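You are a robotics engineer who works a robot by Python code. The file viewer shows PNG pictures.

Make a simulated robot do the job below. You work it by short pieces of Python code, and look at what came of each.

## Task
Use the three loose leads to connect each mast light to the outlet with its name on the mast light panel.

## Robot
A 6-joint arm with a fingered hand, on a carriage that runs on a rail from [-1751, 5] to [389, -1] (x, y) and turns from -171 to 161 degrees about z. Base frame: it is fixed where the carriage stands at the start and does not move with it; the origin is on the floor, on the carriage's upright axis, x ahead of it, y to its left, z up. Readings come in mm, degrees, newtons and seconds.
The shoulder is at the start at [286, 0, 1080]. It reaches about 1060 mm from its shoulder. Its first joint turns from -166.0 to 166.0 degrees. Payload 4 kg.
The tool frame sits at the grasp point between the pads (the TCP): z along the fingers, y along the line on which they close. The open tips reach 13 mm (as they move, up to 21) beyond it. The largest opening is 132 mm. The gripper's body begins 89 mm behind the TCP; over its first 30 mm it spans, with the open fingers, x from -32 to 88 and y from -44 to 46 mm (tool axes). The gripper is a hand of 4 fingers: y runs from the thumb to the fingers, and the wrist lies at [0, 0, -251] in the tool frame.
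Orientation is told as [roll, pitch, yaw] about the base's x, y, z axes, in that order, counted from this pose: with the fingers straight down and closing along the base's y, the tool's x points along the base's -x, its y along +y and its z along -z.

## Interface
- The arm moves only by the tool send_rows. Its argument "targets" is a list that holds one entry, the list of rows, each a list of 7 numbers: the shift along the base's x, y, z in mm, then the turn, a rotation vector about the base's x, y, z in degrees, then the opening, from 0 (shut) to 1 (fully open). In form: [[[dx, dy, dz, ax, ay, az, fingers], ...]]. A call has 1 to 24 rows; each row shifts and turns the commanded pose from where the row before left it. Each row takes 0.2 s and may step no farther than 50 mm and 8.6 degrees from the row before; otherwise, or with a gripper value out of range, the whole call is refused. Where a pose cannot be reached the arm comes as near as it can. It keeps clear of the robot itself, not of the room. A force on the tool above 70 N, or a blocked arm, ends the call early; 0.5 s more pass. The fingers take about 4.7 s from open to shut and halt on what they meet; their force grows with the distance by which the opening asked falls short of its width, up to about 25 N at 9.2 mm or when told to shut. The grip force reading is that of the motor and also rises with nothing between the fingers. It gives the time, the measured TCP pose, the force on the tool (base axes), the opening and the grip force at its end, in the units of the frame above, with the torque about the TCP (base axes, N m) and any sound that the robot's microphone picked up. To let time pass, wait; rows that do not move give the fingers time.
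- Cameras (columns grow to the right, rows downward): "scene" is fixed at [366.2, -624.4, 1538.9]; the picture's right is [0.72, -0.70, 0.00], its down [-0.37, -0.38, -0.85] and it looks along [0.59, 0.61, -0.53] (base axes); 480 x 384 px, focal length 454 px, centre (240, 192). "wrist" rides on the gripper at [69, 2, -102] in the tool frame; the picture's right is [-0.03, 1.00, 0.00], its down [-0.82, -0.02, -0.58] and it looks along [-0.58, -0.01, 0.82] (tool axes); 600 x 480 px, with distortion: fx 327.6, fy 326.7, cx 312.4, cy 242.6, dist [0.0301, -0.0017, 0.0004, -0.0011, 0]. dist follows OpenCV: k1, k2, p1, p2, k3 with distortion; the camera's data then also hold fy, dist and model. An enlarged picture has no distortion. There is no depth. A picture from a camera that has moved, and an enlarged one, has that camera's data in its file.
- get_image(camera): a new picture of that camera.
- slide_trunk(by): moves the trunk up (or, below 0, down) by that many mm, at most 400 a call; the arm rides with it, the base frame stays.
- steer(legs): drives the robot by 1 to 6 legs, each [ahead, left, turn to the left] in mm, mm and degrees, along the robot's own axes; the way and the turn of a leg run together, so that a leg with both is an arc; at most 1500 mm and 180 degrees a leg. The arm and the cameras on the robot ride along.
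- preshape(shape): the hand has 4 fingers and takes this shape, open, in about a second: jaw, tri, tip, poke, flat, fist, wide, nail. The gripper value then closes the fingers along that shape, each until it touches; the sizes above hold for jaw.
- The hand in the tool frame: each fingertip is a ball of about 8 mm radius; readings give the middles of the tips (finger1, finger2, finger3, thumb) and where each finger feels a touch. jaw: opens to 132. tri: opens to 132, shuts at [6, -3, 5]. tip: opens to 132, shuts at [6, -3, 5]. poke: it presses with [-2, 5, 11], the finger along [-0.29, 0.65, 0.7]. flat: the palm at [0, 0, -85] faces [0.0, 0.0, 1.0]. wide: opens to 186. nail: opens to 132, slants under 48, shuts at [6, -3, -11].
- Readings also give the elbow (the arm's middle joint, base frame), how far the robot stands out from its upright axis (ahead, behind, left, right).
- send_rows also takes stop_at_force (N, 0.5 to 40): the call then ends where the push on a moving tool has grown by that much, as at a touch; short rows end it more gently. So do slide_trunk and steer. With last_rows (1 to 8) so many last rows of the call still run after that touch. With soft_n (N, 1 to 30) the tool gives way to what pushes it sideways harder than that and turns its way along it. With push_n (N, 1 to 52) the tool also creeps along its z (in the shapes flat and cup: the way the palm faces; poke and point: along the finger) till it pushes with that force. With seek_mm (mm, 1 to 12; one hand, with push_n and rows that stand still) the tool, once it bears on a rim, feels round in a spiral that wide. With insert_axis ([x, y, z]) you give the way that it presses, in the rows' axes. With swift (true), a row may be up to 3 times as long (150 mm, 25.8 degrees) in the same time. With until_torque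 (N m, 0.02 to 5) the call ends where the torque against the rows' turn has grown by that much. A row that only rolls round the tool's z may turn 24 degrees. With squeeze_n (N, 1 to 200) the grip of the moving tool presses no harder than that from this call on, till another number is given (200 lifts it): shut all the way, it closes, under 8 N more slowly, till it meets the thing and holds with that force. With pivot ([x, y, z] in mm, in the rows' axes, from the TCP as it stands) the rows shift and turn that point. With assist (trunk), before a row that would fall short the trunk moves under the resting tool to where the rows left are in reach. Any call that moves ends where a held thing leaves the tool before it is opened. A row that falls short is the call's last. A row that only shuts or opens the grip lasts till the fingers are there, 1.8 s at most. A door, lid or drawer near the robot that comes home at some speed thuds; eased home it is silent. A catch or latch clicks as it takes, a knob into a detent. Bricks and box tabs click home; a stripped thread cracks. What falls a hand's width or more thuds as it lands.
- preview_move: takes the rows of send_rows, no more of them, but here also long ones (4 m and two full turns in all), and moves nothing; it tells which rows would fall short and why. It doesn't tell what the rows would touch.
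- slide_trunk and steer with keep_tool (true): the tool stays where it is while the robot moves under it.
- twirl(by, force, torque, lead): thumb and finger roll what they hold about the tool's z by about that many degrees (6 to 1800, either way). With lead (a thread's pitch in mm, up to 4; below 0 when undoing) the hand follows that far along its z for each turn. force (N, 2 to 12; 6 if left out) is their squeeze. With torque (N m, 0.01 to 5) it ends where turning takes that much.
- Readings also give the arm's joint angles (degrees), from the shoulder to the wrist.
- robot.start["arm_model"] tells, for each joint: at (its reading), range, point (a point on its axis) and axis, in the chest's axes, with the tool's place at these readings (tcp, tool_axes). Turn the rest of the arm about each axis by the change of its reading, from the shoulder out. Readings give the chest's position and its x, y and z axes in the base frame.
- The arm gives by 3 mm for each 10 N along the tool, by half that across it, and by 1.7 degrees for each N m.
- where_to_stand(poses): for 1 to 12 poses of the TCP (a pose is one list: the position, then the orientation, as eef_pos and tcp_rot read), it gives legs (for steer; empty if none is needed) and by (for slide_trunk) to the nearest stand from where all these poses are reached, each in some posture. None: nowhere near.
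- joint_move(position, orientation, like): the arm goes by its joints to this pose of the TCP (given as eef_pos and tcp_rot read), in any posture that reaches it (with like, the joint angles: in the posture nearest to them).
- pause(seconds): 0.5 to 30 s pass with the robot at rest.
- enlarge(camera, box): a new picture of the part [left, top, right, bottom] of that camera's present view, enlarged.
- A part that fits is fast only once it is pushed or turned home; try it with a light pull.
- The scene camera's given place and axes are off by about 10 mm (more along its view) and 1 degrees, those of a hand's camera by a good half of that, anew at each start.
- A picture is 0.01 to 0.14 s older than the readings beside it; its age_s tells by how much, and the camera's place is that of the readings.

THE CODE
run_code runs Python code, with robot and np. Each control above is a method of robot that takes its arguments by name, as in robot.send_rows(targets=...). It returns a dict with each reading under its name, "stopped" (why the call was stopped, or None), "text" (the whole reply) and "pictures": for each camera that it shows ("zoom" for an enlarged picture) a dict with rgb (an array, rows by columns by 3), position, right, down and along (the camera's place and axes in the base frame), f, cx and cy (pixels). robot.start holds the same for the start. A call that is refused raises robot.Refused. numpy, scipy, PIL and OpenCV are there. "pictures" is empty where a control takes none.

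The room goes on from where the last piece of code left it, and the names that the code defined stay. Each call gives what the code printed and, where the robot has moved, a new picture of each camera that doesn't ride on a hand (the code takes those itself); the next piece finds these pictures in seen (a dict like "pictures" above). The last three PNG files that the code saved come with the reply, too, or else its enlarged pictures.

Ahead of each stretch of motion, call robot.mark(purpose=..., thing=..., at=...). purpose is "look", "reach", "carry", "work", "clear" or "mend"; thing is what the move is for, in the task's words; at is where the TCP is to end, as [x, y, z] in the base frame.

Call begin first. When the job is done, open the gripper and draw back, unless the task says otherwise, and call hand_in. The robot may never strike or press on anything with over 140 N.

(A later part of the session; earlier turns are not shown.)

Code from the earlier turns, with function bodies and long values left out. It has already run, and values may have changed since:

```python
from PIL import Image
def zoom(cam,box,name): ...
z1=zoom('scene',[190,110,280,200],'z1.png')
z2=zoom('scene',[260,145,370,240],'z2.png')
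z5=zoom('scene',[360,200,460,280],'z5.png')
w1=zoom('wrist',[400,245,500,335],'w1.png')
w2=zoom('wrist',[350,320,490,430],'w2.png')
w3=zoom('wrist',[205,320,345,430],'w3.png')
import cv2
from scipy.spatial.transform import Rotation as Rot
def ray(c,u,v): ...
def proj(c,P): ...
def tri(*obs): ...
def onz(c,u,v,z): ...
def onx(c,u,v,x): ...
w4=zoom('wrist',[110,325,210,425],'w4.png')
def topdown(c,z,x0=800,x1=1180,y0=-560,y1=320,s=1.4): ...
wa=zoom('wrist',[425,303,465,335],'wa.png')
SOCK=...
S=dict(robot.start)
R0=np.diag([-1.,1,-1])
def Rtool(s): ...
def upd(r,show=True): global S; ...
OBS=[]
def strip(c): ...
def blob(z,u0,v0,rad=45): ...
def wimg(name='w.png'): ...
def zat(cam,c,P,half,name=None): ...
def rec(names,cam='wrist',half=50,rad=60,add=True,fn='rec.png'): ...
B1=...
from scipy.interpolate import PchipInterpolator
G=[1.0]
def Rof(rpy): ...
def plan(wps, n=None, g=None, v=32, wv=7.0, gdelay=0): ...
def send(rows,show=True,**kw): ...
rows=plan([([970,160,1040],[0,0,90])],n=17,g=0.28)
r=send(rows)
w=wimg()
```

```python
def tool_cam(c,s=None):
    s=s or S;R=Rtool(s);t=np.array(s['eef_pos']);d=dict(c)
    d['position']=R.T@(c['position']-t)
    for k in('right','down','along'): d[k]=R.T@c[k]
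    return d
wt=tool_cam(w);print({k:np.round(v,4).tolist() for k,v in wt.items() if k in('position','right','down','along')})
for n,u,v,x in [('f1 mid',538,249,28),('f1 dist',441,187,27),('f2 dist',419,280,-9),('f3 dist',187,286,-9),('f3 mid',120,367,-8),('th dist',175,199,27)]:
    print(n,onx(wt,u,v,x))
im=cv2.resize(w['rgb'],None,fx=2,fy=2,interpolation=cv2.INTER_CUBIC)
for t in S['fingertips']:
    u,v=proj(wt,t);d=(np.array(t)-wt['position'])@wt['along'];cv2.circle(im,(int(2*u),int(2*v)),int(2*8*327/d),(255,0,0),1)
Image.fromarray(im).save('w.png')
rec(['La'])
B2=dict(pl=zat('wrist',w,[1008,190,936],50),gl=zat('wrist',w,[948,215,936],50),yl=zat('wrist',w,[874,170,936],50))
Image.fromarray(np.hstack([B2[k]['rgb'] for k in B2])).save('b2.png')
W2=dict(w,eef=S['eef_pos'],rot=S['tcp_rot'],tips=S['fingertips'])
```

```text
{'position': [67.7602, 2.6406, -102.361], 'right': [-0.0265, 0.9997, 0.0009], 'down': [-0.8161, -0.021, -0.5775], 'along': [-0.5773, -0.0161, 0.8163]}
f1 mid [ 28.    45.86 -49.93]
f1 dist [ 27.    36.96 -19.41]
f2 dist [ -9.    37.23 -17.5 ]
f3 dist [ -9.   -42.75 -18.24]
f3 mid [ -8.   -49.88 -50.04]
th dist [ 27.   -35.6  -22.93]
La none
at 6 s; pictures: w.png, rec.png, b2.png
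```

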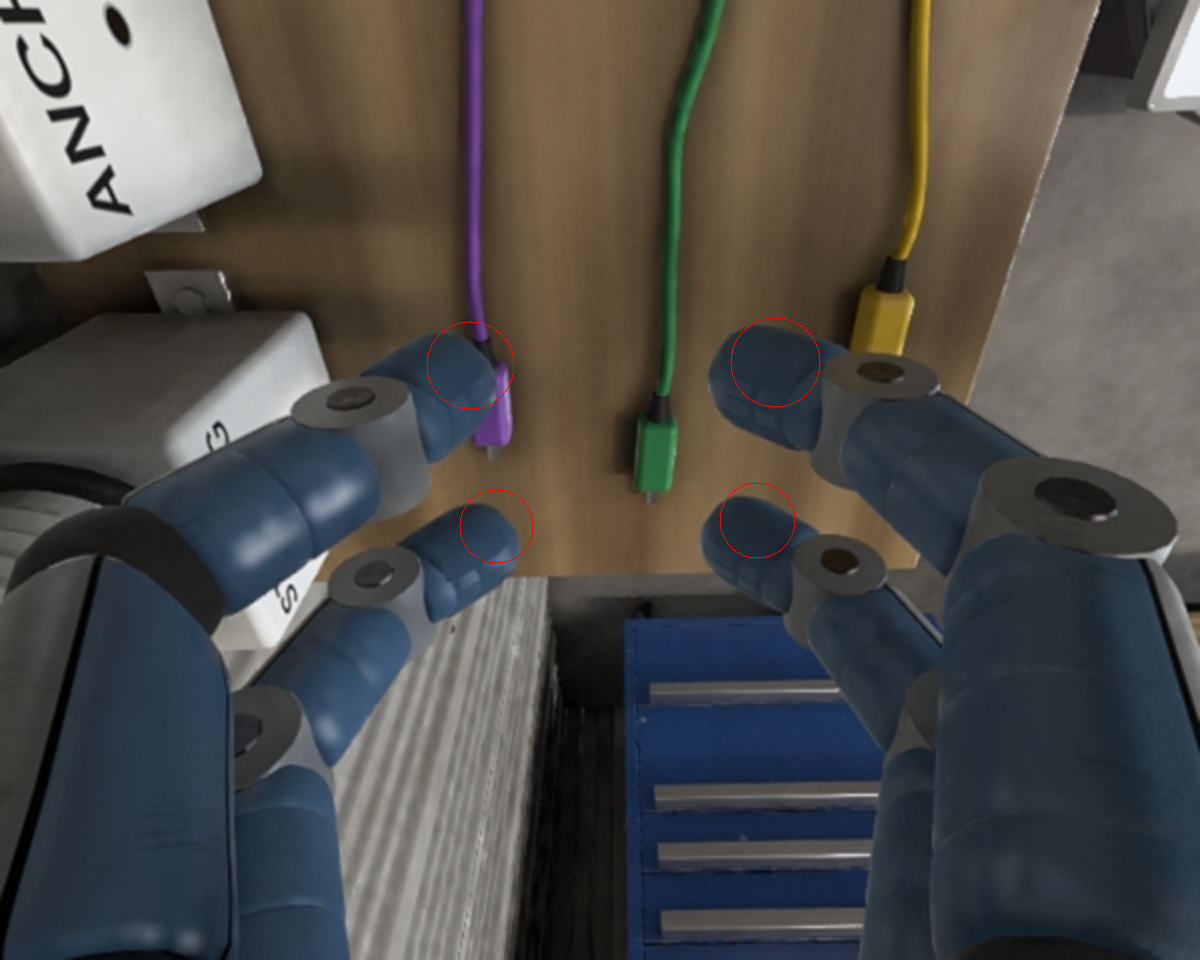

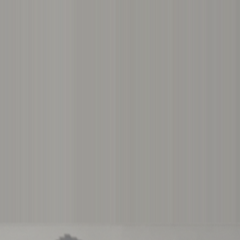

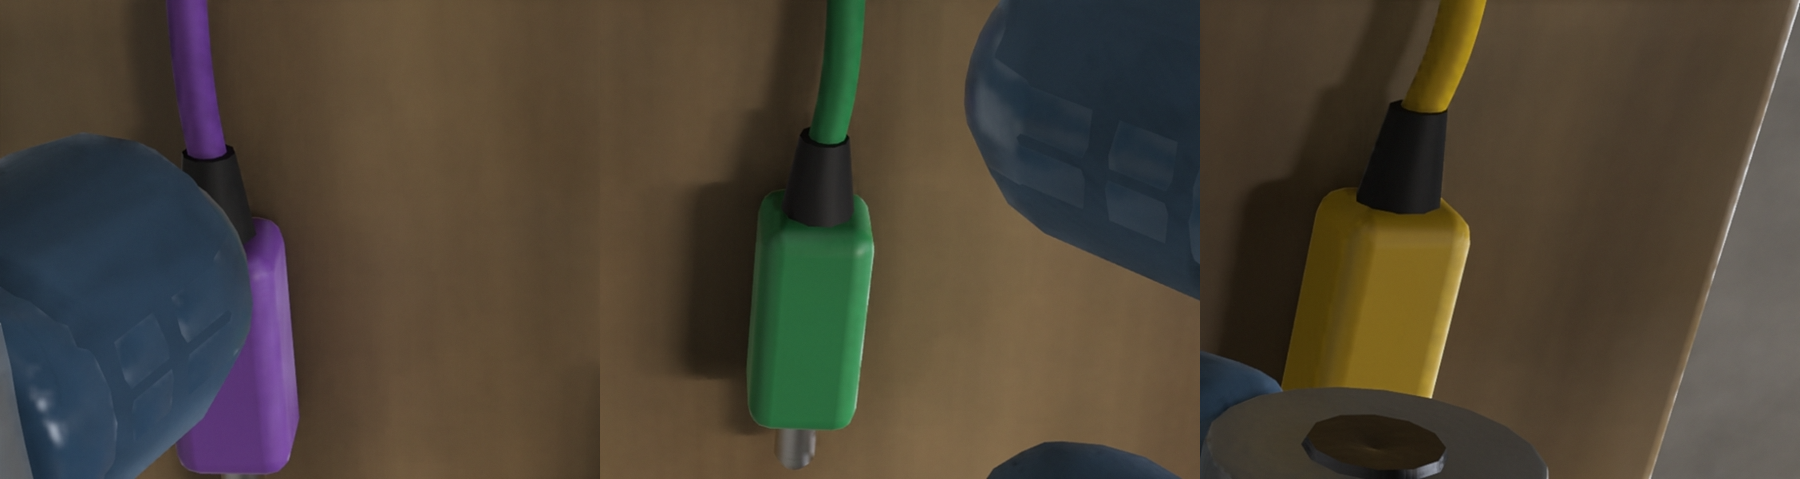

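```python
from scipy.optimize import least_squares
from scipy.spatial import ConvexHull
def mask_of(rgb,col):
    im=cv2.GaussianBlur(rgb,(0,0),0.8).astype(float);r,g,b=im[...,0],im[...,1],im[...,2];s=r+g+b+1e-6
    if col=='p': m=((b-g)/s>0.10)&((r-g)/s>0.05)&(s>50)
    elif col=='g': m=((g-r)/s>0.09)&((g-b)/s>0.08)&(s>40)
    else: m=(b/s<0.135)&((r-b)/s>0.36)&(s>60)
    return cv2.morphologyEx(m.astype('u1'),cv2.MORPH_CLOSE,np.ones((5,5),'u1'))
def contour(z,col,P,minw=8.0):
    sc=z['f']/((np.array(P)-z['position'])@z['along'])
    m=mask_of(z['rgb'],col)
    cs,_=cv2.findContours(m,cv2.RETR_EXTERNAL,cv2.CHAIN_APPROX_NONE)
    u,v=proj(z,P)
    cs=[c for c in cs if cv2.contourArea(c)>15*sc*sc]
    def thick(c):
        mm=np.zeros_like(m);cv2.drawContours(mm,[c],0,1,-1);return cv2.distanceTransform(mm,cv2.DIST_L2,3).max()
    c=max(cs,key=lambda c:thick(c)+0.1*min(0,cv2.pointPolygonTest(c,(float(u),float(v)),True)))
    hull=cv2.convexHull(c);pts=c[:,0].astype(float);cen=pts.mean(0);H,W=m.shape;out=[]
    im=cv2.GaussianBlur(z['rgb'],(0,0),1).astype(float)
    for i in range(0,len(pts),max(1,len(pts)//90)):
        q=pts[i]
        if min(q[0],q[1],W-1-q[0],H-1-q[1])<7: continue
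        if cv2.pointPolygonTest(hull,(q[0],q[1]),True)>2.0: continue
        t=pts[(i+4)%len(pts)]-pts[i-4];n=np.array([t[1],-t[0]])/(np.linalg.norm(t)+1e-9)
        if n@(q-cen)<0:n=-n
        o=np.round(q+6*n).astype(int);r,g,b=im[o[1],o[0]]
        if b>r+6: continue
        if abs(r-b)<6 and r<60: continue
        out.append(q+0.5*n+0.5)
    return np.array(out)
_d=np.array([[np.cos(a)*np.cos(e),np.sin(a)*np.cos(e),np.sin(e)] for a in np.linspace(0,np.pi/2,5) for e in np.linspace(0,np.pi/2,5)])
_sg=np.array([[a,b,c] for a in(1,-1) for b in(1,-1) for c in(1,-1)])
DIM=np.array([29.,14,14,2.5])
def body_pts(dim=None):
    dim=DIM if dim is None else dim
    h=dim[:3]/2-dim[3]
    return ((h+dim[3]*_d)[None]*_sg[:,None]).reshape(-1,3)
def projn(c,P):
    D=np.atleast_2d(P)-c['position'];a=D@c['along']
    return np.stack([c['cx']+c['f']*(D@c['right'])/a,c['cy']+c['f']*(D@c['down'])/a],-1)
def sil_res(c,pts,pos,R,dim=None):
    q=projn(c,body_pts(dim)@R.T+pos);eq=ConvexHull(q).equations
    return (pts@eq[:,:2].T+eq[:,2]).max(1)
st=robot.start
for z in (w1,wa): z.update(eef=st['eef_pos'],rot=st['tcp_rot'],cam='wrist')
PL=dict(pl=[1008.5,193,937,90],gl=[948.5,215,936,90],yl=[874,170,936,90],pr=[977,-426,937,-90],gr=[900,-383,937,-90],yr=[863,-411,937,-90])
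sc=robot.get_image(camera='scene')['pictures']['scene']
SIL=[]
for k in PL: SIL.append((k,zat('scene',sc,PL[k][:3],35)))
SIL+=[('pl',wa),('yl',w1),('gl',w1)]+list(B1.items())+list(B2.items())
SILP=[];tiles=[]
for k,z in SIL:
    try: c=contour(z,k[0],PL[k][:3])
    except Exception as e: print(k,e);continue
    SILP.append((k,z,c));im=z['rgb'].copy()
    for q in c: cv2.circle(im,(int(q[0]),int(q[1])),1,(255,0,0),-1)
    tiles.append(cv2.getRectSubPix(im,(300,300),tuple(map(float,c.mean(0)))))
while len(tiles)%4: tiles.append(tiles[0]*0)
Image.fromarray(np.vstack([np.hstack(tiles[i:i+4]) for i in range(0,len(tiles),4)])).save('sil.png')
F=[zat('wrist',wt,t,50) for t in S['fingertips']]
Image.fromarray(np.vstack([np.hstack([F[3]['rgb'],F[0]['rgb']]),np.hstack([F[2]['rgb'],F[1]['rgb']])])).save('f.png')
```

```text
at 6 s; pictures: sil.png, f.png
```

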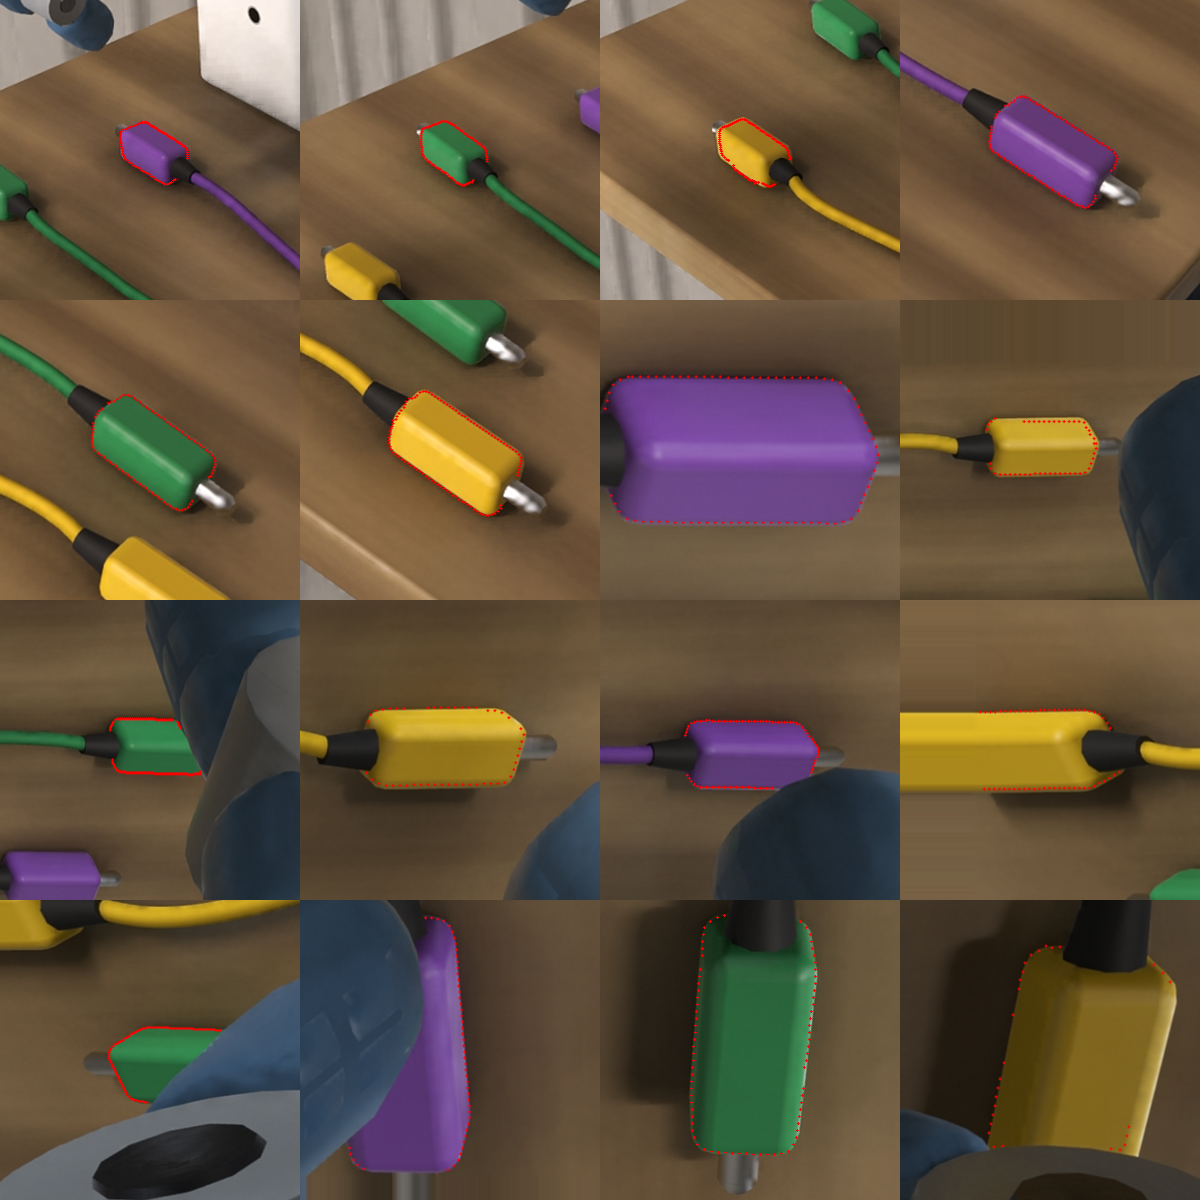

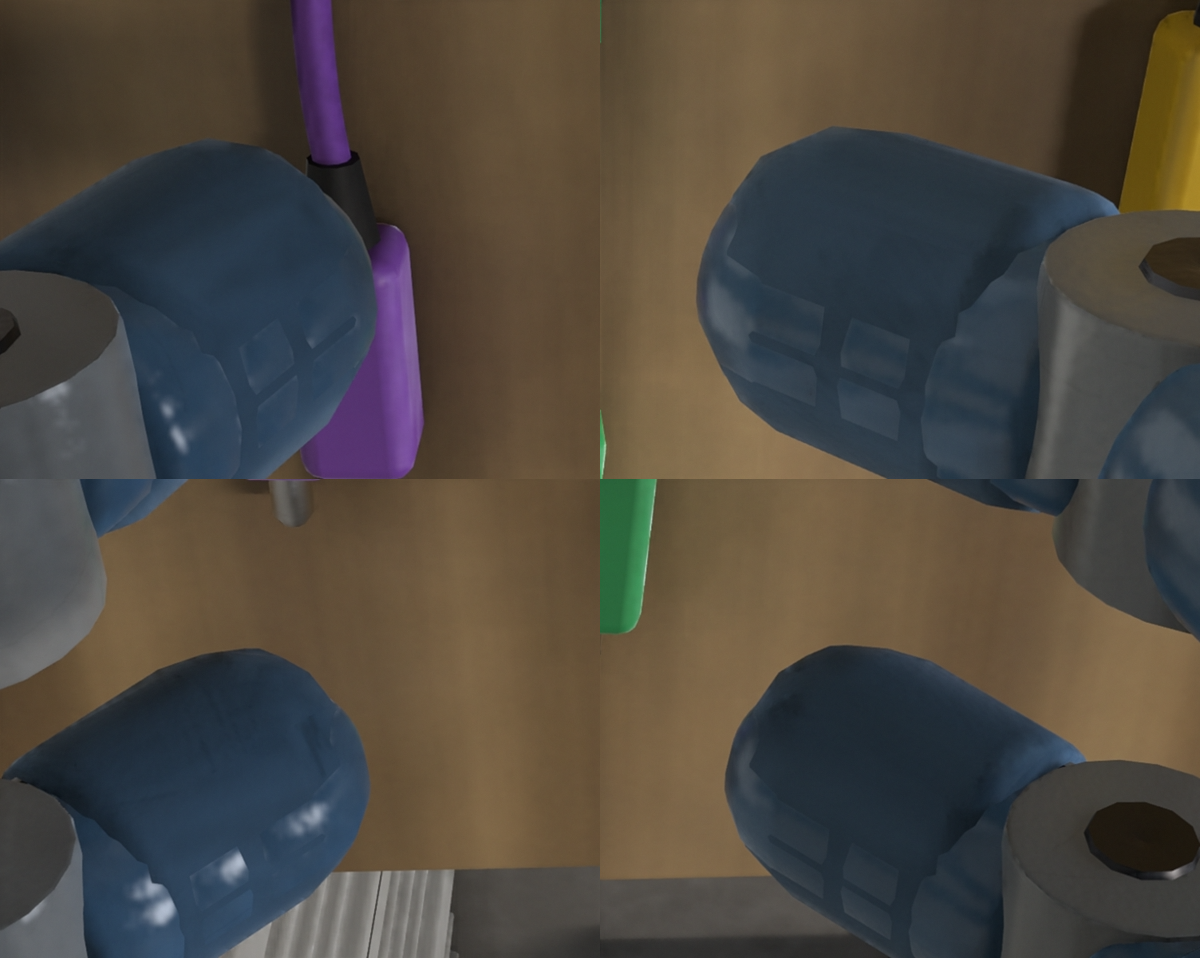

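```python
def mask_of(rgb,col):
    im=cv2.GaussianBlur(rgb,(0,0),0.8).astype(float);r,g,b=im[...,0],im[...,1],im[...,2];s=r+g+b+1e-6
    if col=='p': m=((b-g)/s>0.075)&((r-g)/s>0.04)&(s>50)
    elif col=='g': m=((g-r)/s>0.07)&((g-b)/s>0.06)&(s>40)
    else: m=((g-b)/s>0.168)&((r-g)/s>0.0)&(s>75)
    return cv2.morphologyEx(m.astype('u1'),cv2.MORPH_CLOSE,np.ones((5,5),'u1'))
SILP=[(k,z,contour(z,k[0],PL[k][:3])) for i,(k,z) in enumerate(SIL) if i not in(11,15)]
FT=[(strip(F[3]),246,280,S['fingertips'][3]),(strip(F[0]),226,268,S['fingertips'][0]),(strip(F[2]),258,288,S['fingertips'][2]),(strip(F[1]),237,286,S['fingertips'][1])]
zz=robot.enlarge(camera='wrist',box=[20,0,120,80])['pictures']['zoom']
o,d=ray(W2,59.2,12.3);uv=proj(zz,o+200*d);b=blob(zz,uv[0],uv[1],95);print('La',uv,b)
if b: OBS.append(('wrist','La',strip(zz),b[1],b[2],S['eef_pos'],S['tcp_rot']))
HE=np.zeros(6);SE=np.zeros(6)
def corr(c,cam=None,he=None,se=None):
    cam=cam or c['cam'];e=(HE if he is None else he) if cam=='wrist' else (SE if se is None else se)
    A=np.stack([c['right'],c['down'],c['along']],1);d=dict(c)
    d['position']=c['position']+A@e[:3];A2=A@Rot.from_rotvec(e[3:],degrees=True).as_matrix()
    d['right'],d['down'],d['along']=A2.T;return d
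def Rz(a): return Rot.from_euler('z',a,degrees=True).as_matrix()
EXTRA=[] # (socket, measured position, sigma)
def BA(show=True):
    global HE,SE,DIM
    sk=list(SOCK);pk=list(PL)
    x0=np.r_[HE,SE,DIM,np.concatenate([SOCK[k] for k in sk]),np.concatenate([PL[k] for k in pk])]
    def un(x): return x[:6],x[6:12],x[12:16],dict(zip(sk,x[16:34].reshape(6,3))),dict(zip(pk,x[34:].reshape(-1,4)))
    def f(x,v=False):
        he,se,dim,so,pl=un(x);R=[he/[4,4,5,.5,.5,.5],se/[8,8,14,.9,.9,.9]]
        for cam,n,c,u,vv,_,_ in OBS:
            c=corr(c,cam,he,se);e=(projn(c,so[n])[0]-[u+.5,vv+.5])*((so[n]-c['position'])@c['along'])/c['f'];R.append(e/0.5)
            if v: print(cam,n,e)
        for k,z,pts in SILP:
            c=corr(z,None,he,se);e=sil_res(c,pts,pl[k][:3],Rz(pl[k][3]),dim)*((pl[k][:3]-c['position'])@c['along'])/c['f'];R.append(e/0.5*np.sqrt(4/len(e)))
            if v: print(k,z['cam'],round(e.mean(),2),round(e.std(),2))
        for c,u,vv,t in FT:
            c2=corr(c,'wrist',he,se);P=np.array(c['eef'])+Rtool({'tcp_rot':c['rot']})@t
            e=(projn(c2,P)[0]-[u,vv])*((P-c2['position'])@c2['along'])/c['f'];R.append(e/[0.8,1.5])
            if v: print('tip',e)
        zs=np.array([pl[k][2] for k in pk]);R.append((zs-zs.mean())/0.2)
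        zs=np.array([so[k][2] for k in sk]);R.append((zs-zs.mean())/0.3)
        return np.concatenate(R)
    s=least_squares(f,x0,loss='soft_l1',x_scale='jac',max_nfev=30)
    HE,SE,DIM,so,pl=un(s.x);SOCK.update(so);PL.update(pl)
    if show: f(s.x,True)
    sd=np.sqrt(np.diag(np.linalg.pinv(s.jac.T@s.jac)))
    print('HE',HE,sd[:6],'\nSE',SE,'\nDIM',DIM);print(SOCK,sd[16:19]);print(PL,sd[34:38])
BA()
```

```text
La [239.4   79.48] (np.float64(3.978861791421355), np.float64(237.83084279737), np.float64(83.13528591352859), (51.2111930847168, 121.7179183959961))
scene Ls [0.  0.3]
scene La [-0.03 -0.04]
scene Pd [-0.15  0.01]
scene Pa [-0.1  -0.06]
scene Ps [-0.04 -0.02]
scene Ld [ 0.13 -0.05]
wrist Ls [0.17 0.48]
wrist La [0.19 0.39]
wrist Pd [ 0.01 -0.12]
wrist Pa [ 0.01 -0.28]
wrist Ps [-0.01 -0.46]
wrist Ld [ 0.2  -0.84]
wrist La [0.01 0.65]
wrist Pd [-0.17  0.39]
wrist Pa [-0.18  0.34]
wrist Ps [-0.07  0.32]
scene Ls [-0.02  0.3 ]
scene La [ 0.06 -0.  ]
scene Pd [-0.08  0.  ]
scene Pa [-0.04 -0.06]
scene Ps [-0.01 -0.1 ]
scene Ld [ 0.16 -0.07]
wrist La [ 4.83 -0.44]
pl scene -0.21 1.1
gl scene 0.26 1.14
yl scene 0.13 0.46
pr scene -0.18 0.21
gr scene -0.22 0.29
yr scene 0.15 0.22
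pl wrist -0.08 0.79
yl wrist 0.18 0.2
gl wrist 0.21 0.63
yl wrist 0.33 0.31
pl wrist -0.1 1.26
gr wrist 0.1 0.2
pl wrist -1.77 3.8
gl wrist 0.45 1.14
tip [2.17 0.14]
tip [1.74 0.9 ]
tip [ 1.8  -1.41]
tip [ 1.67 -1.4 ]
HE [ 0.75 -1.67 -3.38  0.17  0.5   0.21] [0.94 1.06 1.88 0.16 0.12 0.11] 
SE [-1.09 -3.49  2.16 -0.06 -0.16 -0.1 ] 
DIM [28.73 12.35 12.16 -0.01]
{'Ls': array([1064.37,  204.59,  973.  ]), 'La': array([1064.87,   90.63,  972.85]), 'Pd': array([1064.64,  -35.84,  972.94]), 'Pa': array([1064.68, -103.56,  972.94]), 'Ps': array([1064.67, -171.26,  972.97]), 'Ld': array([1064.58, -332.58,  973.09])} [1.15 1.2  2.97]
{'pl': array([1003.75,  197.12,  939.35,   81.23]), 'gl': array([955.  , 228.74, 928.75,  86.23]), 'yl': array([873.33, 177.72, 934.09,  89.14]), 'pr': array([ 981.04, -420.36,  934.13,  -92.84]), 'gr': array([ 903.43, -377.88,  934.21,  -94.69]), 'yr': array([ 866.24, -405.25,  934.13,  -90.74])} [0.79 1.08 2.79 1.6 ]
at 6 s; pictures: 068_zoom.png
```

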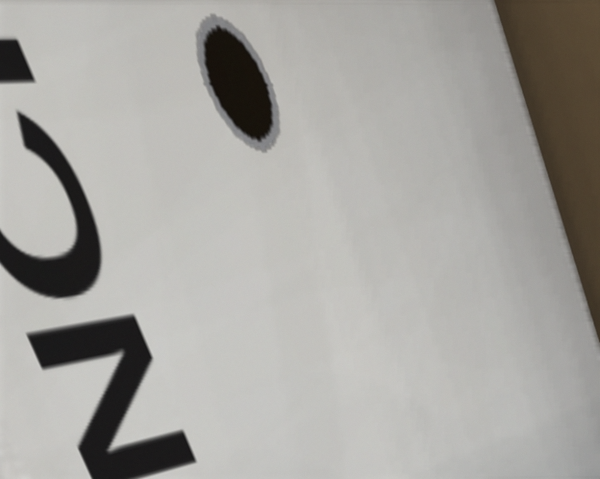

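```python
def BA(show=True,loss='linear'):
    global HE,SE,DIM
    sk=list(SOCK);pk=list(PL)
    x0=np.r_[HE,SE,DIM,np.concatenate([SOCK[k] for k in sk]),np.concatenate([PL[k] for k in pk])]
    def un(x): return x[:6],x[6:12],x[12:16],dict(zip(sk,x[16:34].reshape(6,3))),dict(zip(pk,x[34:].reshape(-1,4)))
    def f(x,v=False):
        he,se,dim,so,pl=un(x+x0);R=[he/[4,4,5,.5,.5,.5],se/[8,8,14,.9,.9,.9],(dim-[30,13,13,2.5])/[2,2,2,.5]]
        for cam,n,c,u,vv,_,_ in OBS:
            c=corr(c,cam,he,se);e=(projn(c,so[n])[0]-[u+.5,vv+.5])*((so[n]-c['position'])@c['along'])/c['f'];R.append(e/0.5)
            if v: print(cam,n,e)
        for k,z,pts in SILP:
            c=corr(z,None,he,se);e=sil_res(c,pts,pl[k][:3],Rz(pl[k][3]),dim)*((pl[k][:3]-c['position'])@c['along'])/c['f'];R.append(e/0.5*np.sqrt(4/len(e)))
            if v: print(k,z['cam'],round(e.mean(),2),round(e.std(),2))
        for c,u,vv,t in FT:
            c2=corr(c,'wrist',he,se);P=np.array(c['eef'])+Rtool({'tcp_rot':c['rot']})@t
            e=(projn(c2,P)[0]-[u,vv])*((P-c2['position'])@c2['along'])/c['f'];R.append(e/[0.8,1.5])
            if v: print('tip',e)
        zs=np.array([pl[k][2] for k in pk]);R.append((zs-zs.mean())/0.2)
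        zs=np.array([so[k][2] for k in sk]);R.append((zs-zs.mean())/0.3)
        return np.concatenate(R)
    s=least_squares(f,x0*0,loss=loss,method='lm' if loss=='linear' else 'trf',max_nfev=1500 if loss=='linear' else 25)
    HE,SE,DIM,so,pl=un(s.x+x0);SOCK.update(so);PL.update(pl)
    if show: f(s.x,True)
    sd=np.sqrt(np.diag(np.linalg.pinv(s.jac.T@s.jac)))
    print('cost',s.cost,'HE',HE,sd[:6],'\nSE',SE,'\nDIM',DIM);print(SOCK,sd[16:19]);print(PL,sd[34:38])
DIM=np.array([30,13,13,2.5]);PL.update(pl=np.array([1010,200,935,90.]),gl=np.array([950,222,935,90.]))
BA()
```

```text
scene Ls [0.04 0.05]
scene La [-0.18  0.01]
scene Pd [-0.04  0.05]
scene Pa [-0.04  0.01]
scene Ps [-0.04  0.06]
scene Ld [-0.01 -0.09]
wrist Ls [ 0.07 -0.  ]
wrist La [ 0.25 -0.11]
wrist Pd [ 0.1  -0.14]
wrist Pa [ 0.07 -0.16]
wrist Ps [-0.02 -0.19]
wrist Ld [-0.1 -0.1]
wrist La [-0.05  0.08]
wrist Pd [-0.08  0.17]
wrist Pa [-0.08  0.16]
wrist Ps [-0.01  0.22]
scene Ls [0.02 0.04]
scene La [-0.09  0.04]
scene Pd [0.03 0.04]
scene Pa [0.02 0.  ]
scene Ps [-0.01 -0.03]
scene Ld [ 0.01 -0.11]
wrist La [-0.25 -0.22]
pl scene -0.13 0.17
gl scene -0.1 0.23
yl scene 0.2 0.32
pr scene -0.16 0.15
gr scene -0.17 0.17
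yr scene 0.2 0.14
pl wrist -0.12 0.17
yl wrist 0.22 0.26
gl wrist -0.1 0.31
yl wrist 0.28 0.26
pl wrist 0.1 0.29
gr wrist 0.01 0.13
pl wrist -0.11 0.16
gl wrist -0.08 0.24
tip [-1.25 -1.21]
tip [ 0.82 -0.65]
tip [-1.38 -1.31]
tip [ 0.65 -1.54]
cost 17.060833656264414 HE [ 2.19 -0.85  2.14  0.32  0.75  0.38] [0.46 0.73 1.15 0.09 0.08 0.09] 
SE [-1.88 -6.7   8.37 -0.32 -0.12  0.2 ] 
DIM [29.68 13.81 13.91  2.57]
{'Ls': array([1068.87,  208.65,  967.37]), 'La': array([1068.36,   94.19,  967.31]), 'Pd': array([1067.98,  -32.46,  967.37]), 'Pa': array([1067.75, -100.21,  967.36]), 'Ps': array([1067.53, -167.88,  967.36]), 'Ld': array([1067.23, -329.04,  967.31])} [0.94 0.97 1.84]
{'pl': array([1013.37,  205.64,  929.11,   86.76]), 'gl': array([953.47, 227.88, 929.03,  85.2 ]), 'yl': array([877.11, 182.2 , 929.12,  89.36]), 'pr': array([ 982.81, -416.87,  929.09,  -92.69]), 'gr': array([ 905.83, -373.66,  929.13,  -94.68]), 'yr': array([ 868.54, -401.1 ,  929.1 ,  -90.55])} [0.4  0.64 1.59 1.22]
at 6 s; pictures: none, as the robot has not moved
```

```python
wc=tool_cam(corr(W2,'wrist'))
for n,u,v,x in [('f1 mid',538,249,28),('f1 mid outer',588,262,28),('f1 dist',441,187,27),('f1 dist outer',469,190,27),('f2 dist',419,280,-9),('f3 dist',187,286,-9),('f3 mid',120,367,-8),('th dist',175,199,27),('open f1 dist',547,190,27),('open f1 mid',592,258,28),('thumb ball',58,302,18)]:
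    print(n,onx(wc,u,v,x))
scc=corr(sc,'scene')
z=zat('scene',scc,[985,160,1080],55);zc=tool_cam(corr(z));im=cv2.resize(z['rgb'],None,fx=2,fy=2,interpolation=cv2.INTER_CUBIC)
for t,rad in [(t,8) for t in S['fingertips']]+[([a,b*48,-50],10) for a in(18,-18) for b in(1,-1)]:
    u,v=proj(zc,t);d=(np.array(t)-zc['position'])@zc['along'];cv2.circle(im,(int(2*u),int(2*v)),int(2*rad*zc['f']/d),(255,0,0),1)
Image.fromarray(im).save('h1.png')
```

```text
f1 mid [ 28.    48.62 -48.44]
f1 mid outer [ 28.    55.06 -52.78]
f1 dist [ 27.    40.35 -17.67]
f1 dist outer [ 27.    47.02 -20.03]
f2 dist [ -9.    40.77 -15.49]
f3 dist [ -9.   -39.03 -15.23]
f3 mid [ -8.   -46.47 -46.95]
th dist [ 27.   -31.92 -20.45]
open f1 dist [ 27.    66.64 -21.5 ]
open f1 mid [ 28.    56.56 -51.64]
thumb ball [ 18.   -49.13 -49.03]
at 6 s; pictures: h1.png
```

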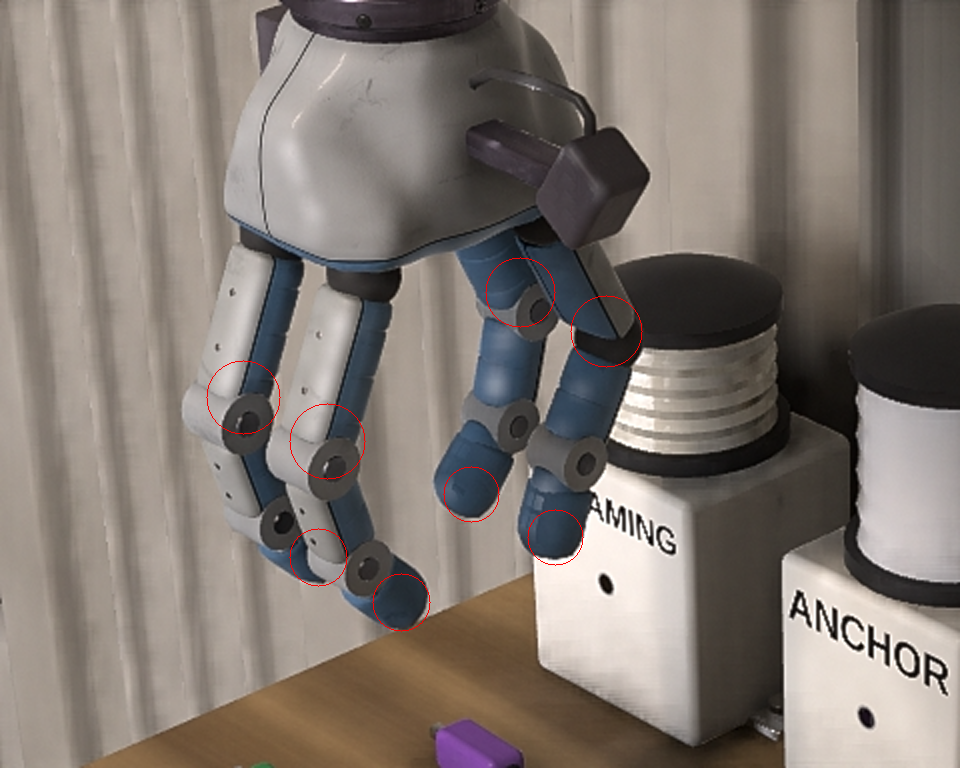

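```python
PIN=np.array([-18.3,0.5,5.3])
def tcp_for(P,rpy,off=None):
    return np.array(P,float)-Rof(rpy).as_matrix()@R0@(PIN if off is None else off)
def axis(yaw): return np.array([np.cos(np.radians(yaw)),np.sin(np.radians(yaw)),0])
def pinch_now():
    t=np.array(S['fingertips']);return np.array(S['eef_pos'])+Rtool(S)@((t[1]+t[2])/2)
pl=PL['pl'];gp=pl[:3]-1.5*axis(pl[3])+[0,0,2.3];rpy=[-4,0,pl[3]]
T=tcp_for(gp,rpy);print(T)
rows=plan([(T+[-7,0,70],rpy),(T+[-1.5,0,24],rpy)],g=24/132,v=22)
print(len(rows),robot.preview_move(targets=[rows])['text'])
robot.mark(purpose='reach',thing='purple lead, left plug',at=T.tolist())
r=send(rows);print(r['fingertips'],pinch_now(),gp)
w=wimg()
def draw_plug(im,c,pos,R,col=(255,255,255)):
    q=projn(c,body_pts()@R.T+pos);h=ConvexHull(q)
    cv2.polylines(im,[np.round(q[h.vertices]-.5).astype(np.int32)],True,col,1)
    an=np.linspace(0,2*np.pi,24)
    for x,rad in[(25,0.8),(22.5,2.7),(-24,3.2)]:
        q=projn(c,np.stack([an*0+x,rad*np.cos(an),rad*np.sin(an)],1)@R.T+pos);cv2.polylines(im,[np.round(q-.5).astype(np.int32)],True,(0,255,255),1)
def fit_flat(k,cams=('wrist','scene'),fixz=True,fn='fit.png'):
    P0=np.array(PL[k],float);obs=[]
    for cam in cams:
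        c=corr(robot.get_image(camera=cam)['pictures'][cam],cam)
        z=zat(cam,c,P0[:3],75 if cam=='wrist' else 35)
        try: pts=contour(corr(z),k[0],P0[:3])
        except Exception as e: pts=np.zeros((0,2));print(cam,'no contour')
        obs.append((z,pts))
    def f(x):
        R=[x/[20,20,0.3 if fixz else 20,30]];P=P0+x
        for z,pts in obs:
            if len(pts)<10: continue
            c=corr(z);e=sil_res(c,pts,P[:3],Rz(P[3]))*((P[:3]-c['position'])@c['along'])/c['f'];R.append(e/0.3*np.sqrt(6/len(e)))
        return np.concatenate(R)
    s=least_squares(f,np.zeros(4),method='lm');P=P0+s.x;print(k,'flat fit',P,'cost',round(s.cost,1))
    tiles=[]
    for z,pts in obs:
        im=z['rgb'].copy();draw_plug(im,corr(z),P[:3],Rz(P[3]))
        for q in pts: cv2.circle(im,(int(q[0]),int(q[1])),1,(255,0,0),-1)
        tiles.append(cv2.resize(im,(600,480)))
    Image.fromarray(np.hstack(tiles)).save(fn)
    return P,obs
P,obs=fit_flat('pl',fixz=False)
```

```text
[1012.38  185.87  936.73]
7 every row is in reach
fingertips at the last pose, as now bent (base frame): [[983.0, 169.0, 955.0], [985.0, 205.0, 954.0], [1039.0, 202.0, 958.0], [1036.0, 166.0, 958.0]]
{'stopped': None, 'clock': 8.2, 'eef_pos': [1012.1, 185.7, 961.1], 'tcp_rot': [-3.9, 0.2, 86.6], 'wrist_force': [0.3, -0.6, 0.1], 'ft_torque': [0.01, 0.0, -0.01], 'opening': 23.0, 'gripper_force': 0.1}
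[[17.0, 20.6, 5.4], [-17.5, 20.3, 5.6], [-18.0, -20.4, 5.0], [18.5, -19.4, 5.7]] [1013.56  203.38  955.75] [1013.28  204.15  931.41]
pl flat fit [1029.38  183.4   905.44  133.62] cost 42463.3
at 8 s; pictures: scene, w.png, fit.png
```

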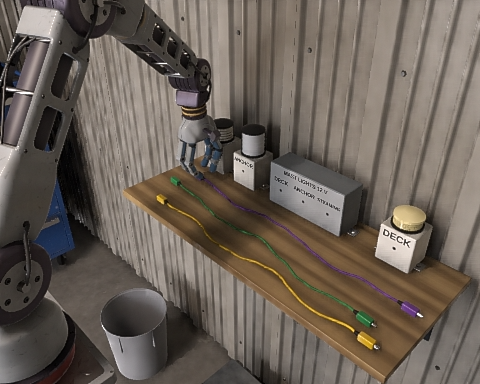

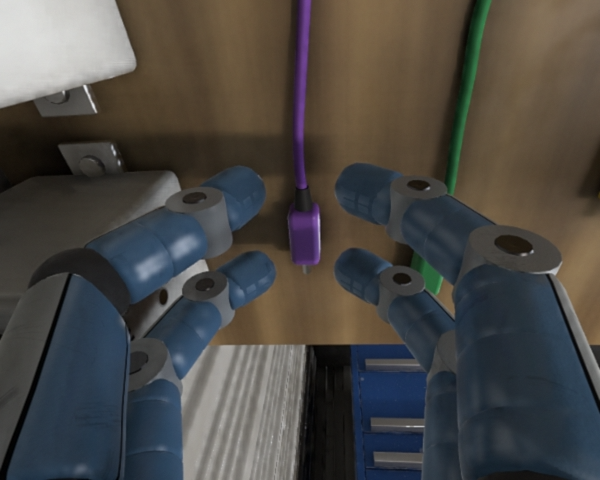

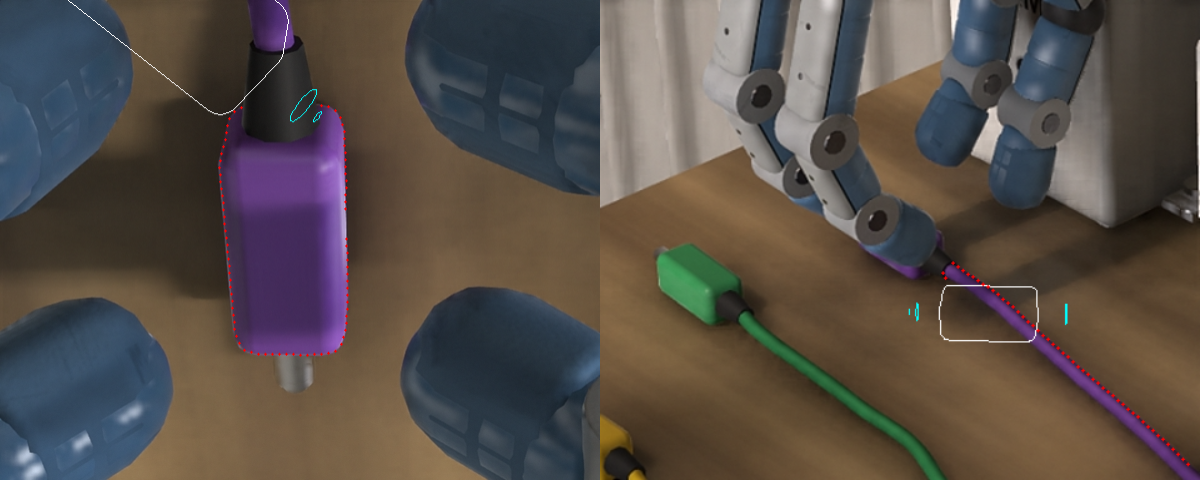

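```python
P,obs=fit_flat('pl',cams=('wrist',))
SILP.append(('pl',)+obs[0]);BA(False)
```

```text
pl flat fit [1014.63  204.26  929.08   87.22] cost 0.4
cost 23.212196746350152 HE [ 2.68 -0.42  1.39  0.35  0.65  0.37] [0.44 0.71 1.09 0.08 0.07 0.09] 
SE [-1.95 -7.63  5.28 -0.37 -0.09  0.21] 
DIM [29.77 14.04 13.81  2.6 ]
{'Ls': array([1069.31,  208.4 ,  967.26]), 'La': array([1068.88,   93.92,  967.17]), 'Pd': array([1068.62,  -32.97,  967.23]), 'Pa': array([1068.44, -100.88,  967.22]), 'Ps': array([1068.25, -168.73,  967.23]), 'Ld': array([1068.06, -330.39,  967.21])} [0.9  0.96 1.68]
{'pl': array([1013.93,  205.48,  928.84,   87.17]), 'gl': array([953.54, 227.85, 928.95,  85.21]), 'yl': array([877.24, 182.13, 928.97,  89.22]), 'pr': array([ 983.25, -418.5 ,  928.94,  -92.68]), 'gr': array([ 905.96, -375.19,  928.99,  -94.8 ]), 'yr': array([ 868.62, -402.59,  928.94,  -90.58])} [0.37 0.63 1.48 1.05]
at 8 s; pictures: fit.png
```

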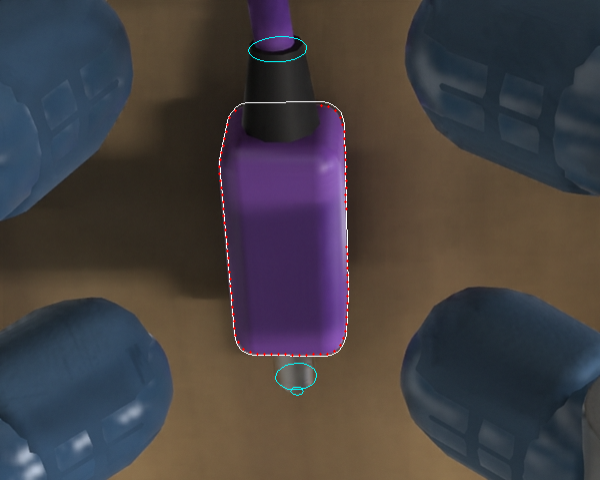

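```python
pl=PL['pl'];gp=np.array([1014.2,203.4,930.6])
d=gp-pinch_now();print(d)
rows=[[*(d*k),0,0,0.5*k,G[0]] for k in (0.3,0.3,0.2,0.1,0.05,0.05)]
r=send(rows,stop_at_force=3);print(r['text']);print(pinch_now())
w=wimg()
```

```text
[  0.64   0.02 -25.15]
{'stopped': None, 'clock': 9.9, 'eef_pos': [1012.5, 185.6, 937.8], 'tcp_rot': [-4.0, 0.3, 87.0], 'wrist_force': [-0.1, 0.1, 0.4], 'ft_torque': [-0.01, -0.02, 0.03], 'opening': 23.0, 'gripper_force': 0.1}
clock: 9.9
eef_pos: [1012.5, 185.6, 937.8]
tcp_rot: [-4.0, 0.3, 87.0]
wrist_force: [-0.1, 0.1, 0.4]
ft_torque: [-0.01, -0.02, 0.03]
opening: 23.0
gripper_force: 0.1
shape: tip
fingertips: [[17.0, 20.6, 5.4], [-17.5, 20.3, 5.6], [-18.0, -20.4, 5.0], [18.5, -19.4, 5.7]]
joint angles: [-19.2, 33.4, 0.0, 99.0, -2.4, 44.1, -156.3]
elbow: [708.6, 88.9, 1410.1]
joints allow a turn about the tool's z of: [320.0, -10.0]
trunk travel left (down, up): [-395.0, 233.0]
robot x, y, heading: [168.7, -1.7, -0.2]
stands out: [900.0, 2151.0, 246.0, 238.0]
chest position: [455.3, -0.5, 1078.7]
chest axes: [[1.0, -0.0011, 0.0], [0.0011, 1.0, 0.0], [0.0, 0.0, 1.0]]
[1013.85  203.28  932.42]
at 10 s; pictures: scene, w.png
```

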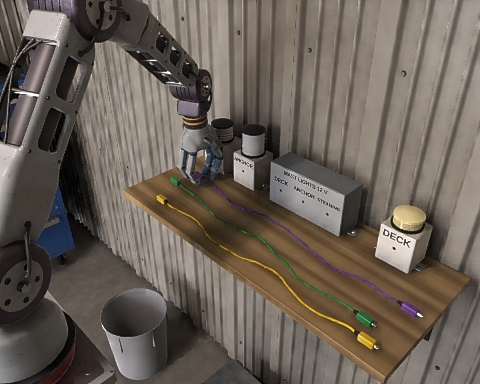

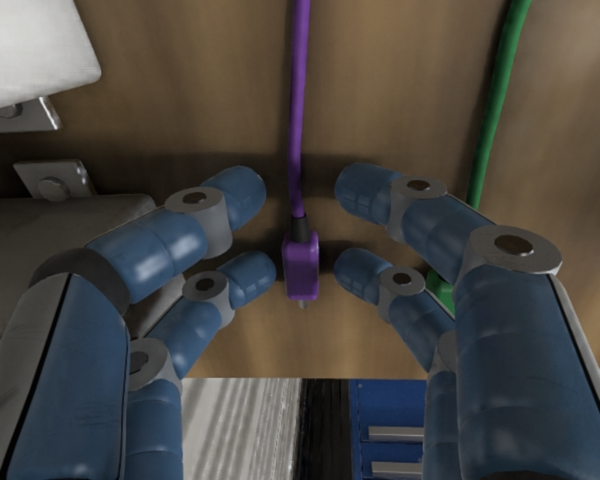

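```python
P,obs=fit_flat('pl',cams=('wrist',),fixz=False)
P,obs=fit_flat('pl',cams=('wrist',))
SILP.append(('pl',)+obs[0])
r=send([[0.2,0,-0.9,0,0,0,G[0]]]*3,stop_at_force=2);print(r['text']);print(pinch_now())
```

```text
pl flat fit [1014.58  206.92  926.73   87.28] cost 0.4
pl flat fit [1014.22  205.21  928.73   87.09] cost 1.6
{'stopped': "stopped in row 3: the force on the tool changed by as much as was asked; the commanded pose now lies on the row's line, as far along as the tool got", 'clock': 10.9, 'eef_pos': [1012.7, 184.6, 936.7], 'tcp_rot': [-4.0, 0.3, 87.0], 'wrist_force': [0.1, 0.5, 0.5], 'ft_torque': [0.0, -0.03, 0.03], 'opening': 23.0, 'gripper_force': 0.1}
clock: 10.9
eef_pos: [1012.7, 184.6, 936.7]
tcp_rot: [-4.0, 0.3, 87.0]
wrist_force: [0.1, 0.5, 0.5]
ft_torque: [0.0, -0.03, 0.03]
opening: 23.0
gripper_force: 0.1
shape: tip
fingertips: [[17.0, 20.6, 5.4], [-17.5, 20.3, 5.6], [-18.0, -20.4, 5.0], [18.5, -19.4, 5.7]]
joint angles: [-19.2, 33.4, 0.0, 99.1, -2.3, 44.0, -156.4]
elbow: [708.8, 87.5, 1411.9]
joints allow a turn about the tool's z of: [320.0, -10.0]
trunk travel left (down, up): [-395.0, 233.0]
robot x, y, heading: [168.7, -1.7, -0.2]
stands out: [900.0, 2151.0, 246.0, 238.0]
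chest position: [455.2, -0.5, 1078.7]
chest axes: [[1.0, -0.0011, 0.0], [0.0011, 1.0, 0.0], [0.0, 0.0, 1.0]]
stopped in row 3: the force on the tool changed by as much as was asked; the commanded pose now lies on the row's line, as far along as the tool got
[1014.05  202.28  931.32]
at 11 s; pictures: scene, fit.png
```

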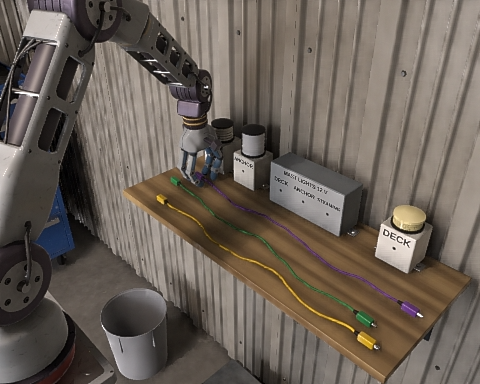

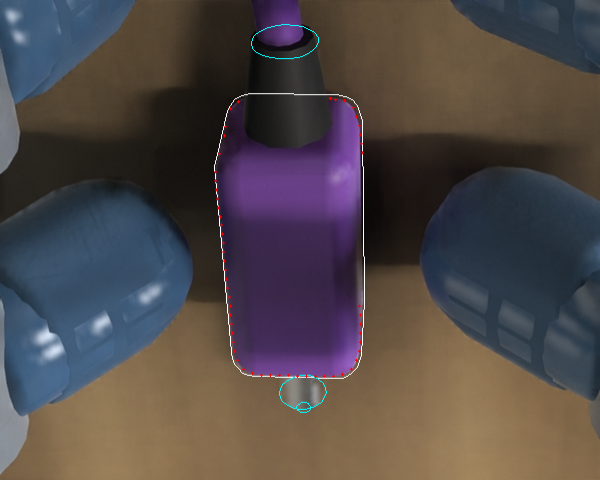

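```python
r=send([[0,0.6,0,0,0,0,0]]);print(r['text']);print(pinch_now())
w=wimg()
HOLD0=np.array([-20.5,0.3,7.3,0,0,0])
def Rplug(a): return R0@Rot.from_euler('xyz',a,degrees=True).as_matrix()   # plug axes in the tool frame
def fit_hand(col,cams=('wrist',),fn='fit.png',H0=None):
    H0=HOLD0 if H0 is None else H0;obs=[];Pw=np.array(S['eef_pos'])+Rtool(S)@H0[:3]
    for cam in cams:
        c=corr(robot.get_image(camera=cam)['pictures'][cam],cam)
        z=zat(cam,c,Pw,85 if cam=='wrist' else 30)
        try: pts=contour(corr(z),col,Pw)
        except Exception as e: pts=np.zeros((0,2));print(cam,'no contour')
        obs.append((tool_cam(corr(z)),pts))
    def f(x):
        R=[x/[4,2,2,6,15,15]];P=H0+x
        for c,pts in obs:
            if len(pts)<10 or c['cam']=='scene': continue
            e=sil_res(c,pts,P[:3],Rplug(P[3:]))*((P[:3]-c['position'])@c['along'])/c['f']+(0.15 if col!='y' else -0.05);R.append(e/0.2*np.sqrt(8/len(e)))
        return np.concatenate(R)
    s=least_squares(f,np.zeros(6),method='lm');P=H0+s.x
    tip=P[:3]+Rplug(P[3:])@[25,0,0]
    print('in hand',P,'cost',round(s.cost,1),'tip(tool)',tip,'tip(base)',np.array(S['eef_pos'])+Rtool(S)@tip)
    tiles=[]
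    for c,pts in obs:
        im=c['rgb'].copy();draw_plug(im,c,P[:3],Rplug(P[3:]))
        if c['cam']=='wrist':
            for q in pts: cv2.circle(im,(int(q[0]),int(q[1])),1,(255,0,0),-1)
        tiles.append(cv2.resize(im,(600,480)))
    Image.fromarray(np.hstack(tiles)).save(fn)
    return P,obs
H,obs=fit_hand('p',('wrist','scene'))
```

```text
{'stopped': None, 'clock': 12.2, 'eef_pos': [1011.5, 185.1, 935.6], 'tcp_rot': [-4.0, 0.3, 87.0], 'wrist_force': [-0.1, 0.1, 2.1], 'ft_torque': [-0.03, 0.01, 0.04], 'opening': 0.0, 'gripper_force': 13.2}
clock: 12.2
eef_pos: [1011.5, 185.1, 935.6]
tcp_rot: [-4.0, 0.3, 87.0]
wrist_force: [-0.1, 0.1, 2.1]
ft_torque: [-0.03, 0.01, 0.04]
opening: 0.0
gripper_force: 13.2
shape: tip
fingertips: [[18.4, 9.4, 7.1], [-17.3, 14.9, 5.0], [-17.7, -13.8, 5.0], [18.3, -6.2, 7.0]]
touch: [[16.8, 8.0, 15.4], [-17.7, 7.8, 5.5], [-18.6, -6.8, 4.9], -]
joint angles: [-19.2, 33.4, 0.0, 99.1, -2.4, 44.0, -156.3]
elbow: [708.2, 87.1, 1413.8]
joints allow a turn about the tool's z of: [320.0, -10.0]
trunk travel left (down, up): [-395.0, 233.0]
robot x, y, heading: [168.7, -1.7, -0.2]
stands out: [895.0, 2151.0, 246.0, 238.0]
chest position: [455.2, -0.5, 1078.8]
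chest axes: [[1.0, -0.0011, 0.0001], [0.0011, 1.0, 0.0], [-0.0001, 0.0, 1.0]]
[1012.21  202.56  930.48]
in hand [-18.73   3.42   5.11 -16.13  -2.57  -7.9 ] cost 23.4 tip(tool) [-43.47  -0.01   3.99] tip(base) [1014.06  228.47  931.39]
at 13 s; pictures: scene, w.png, fit.png
```

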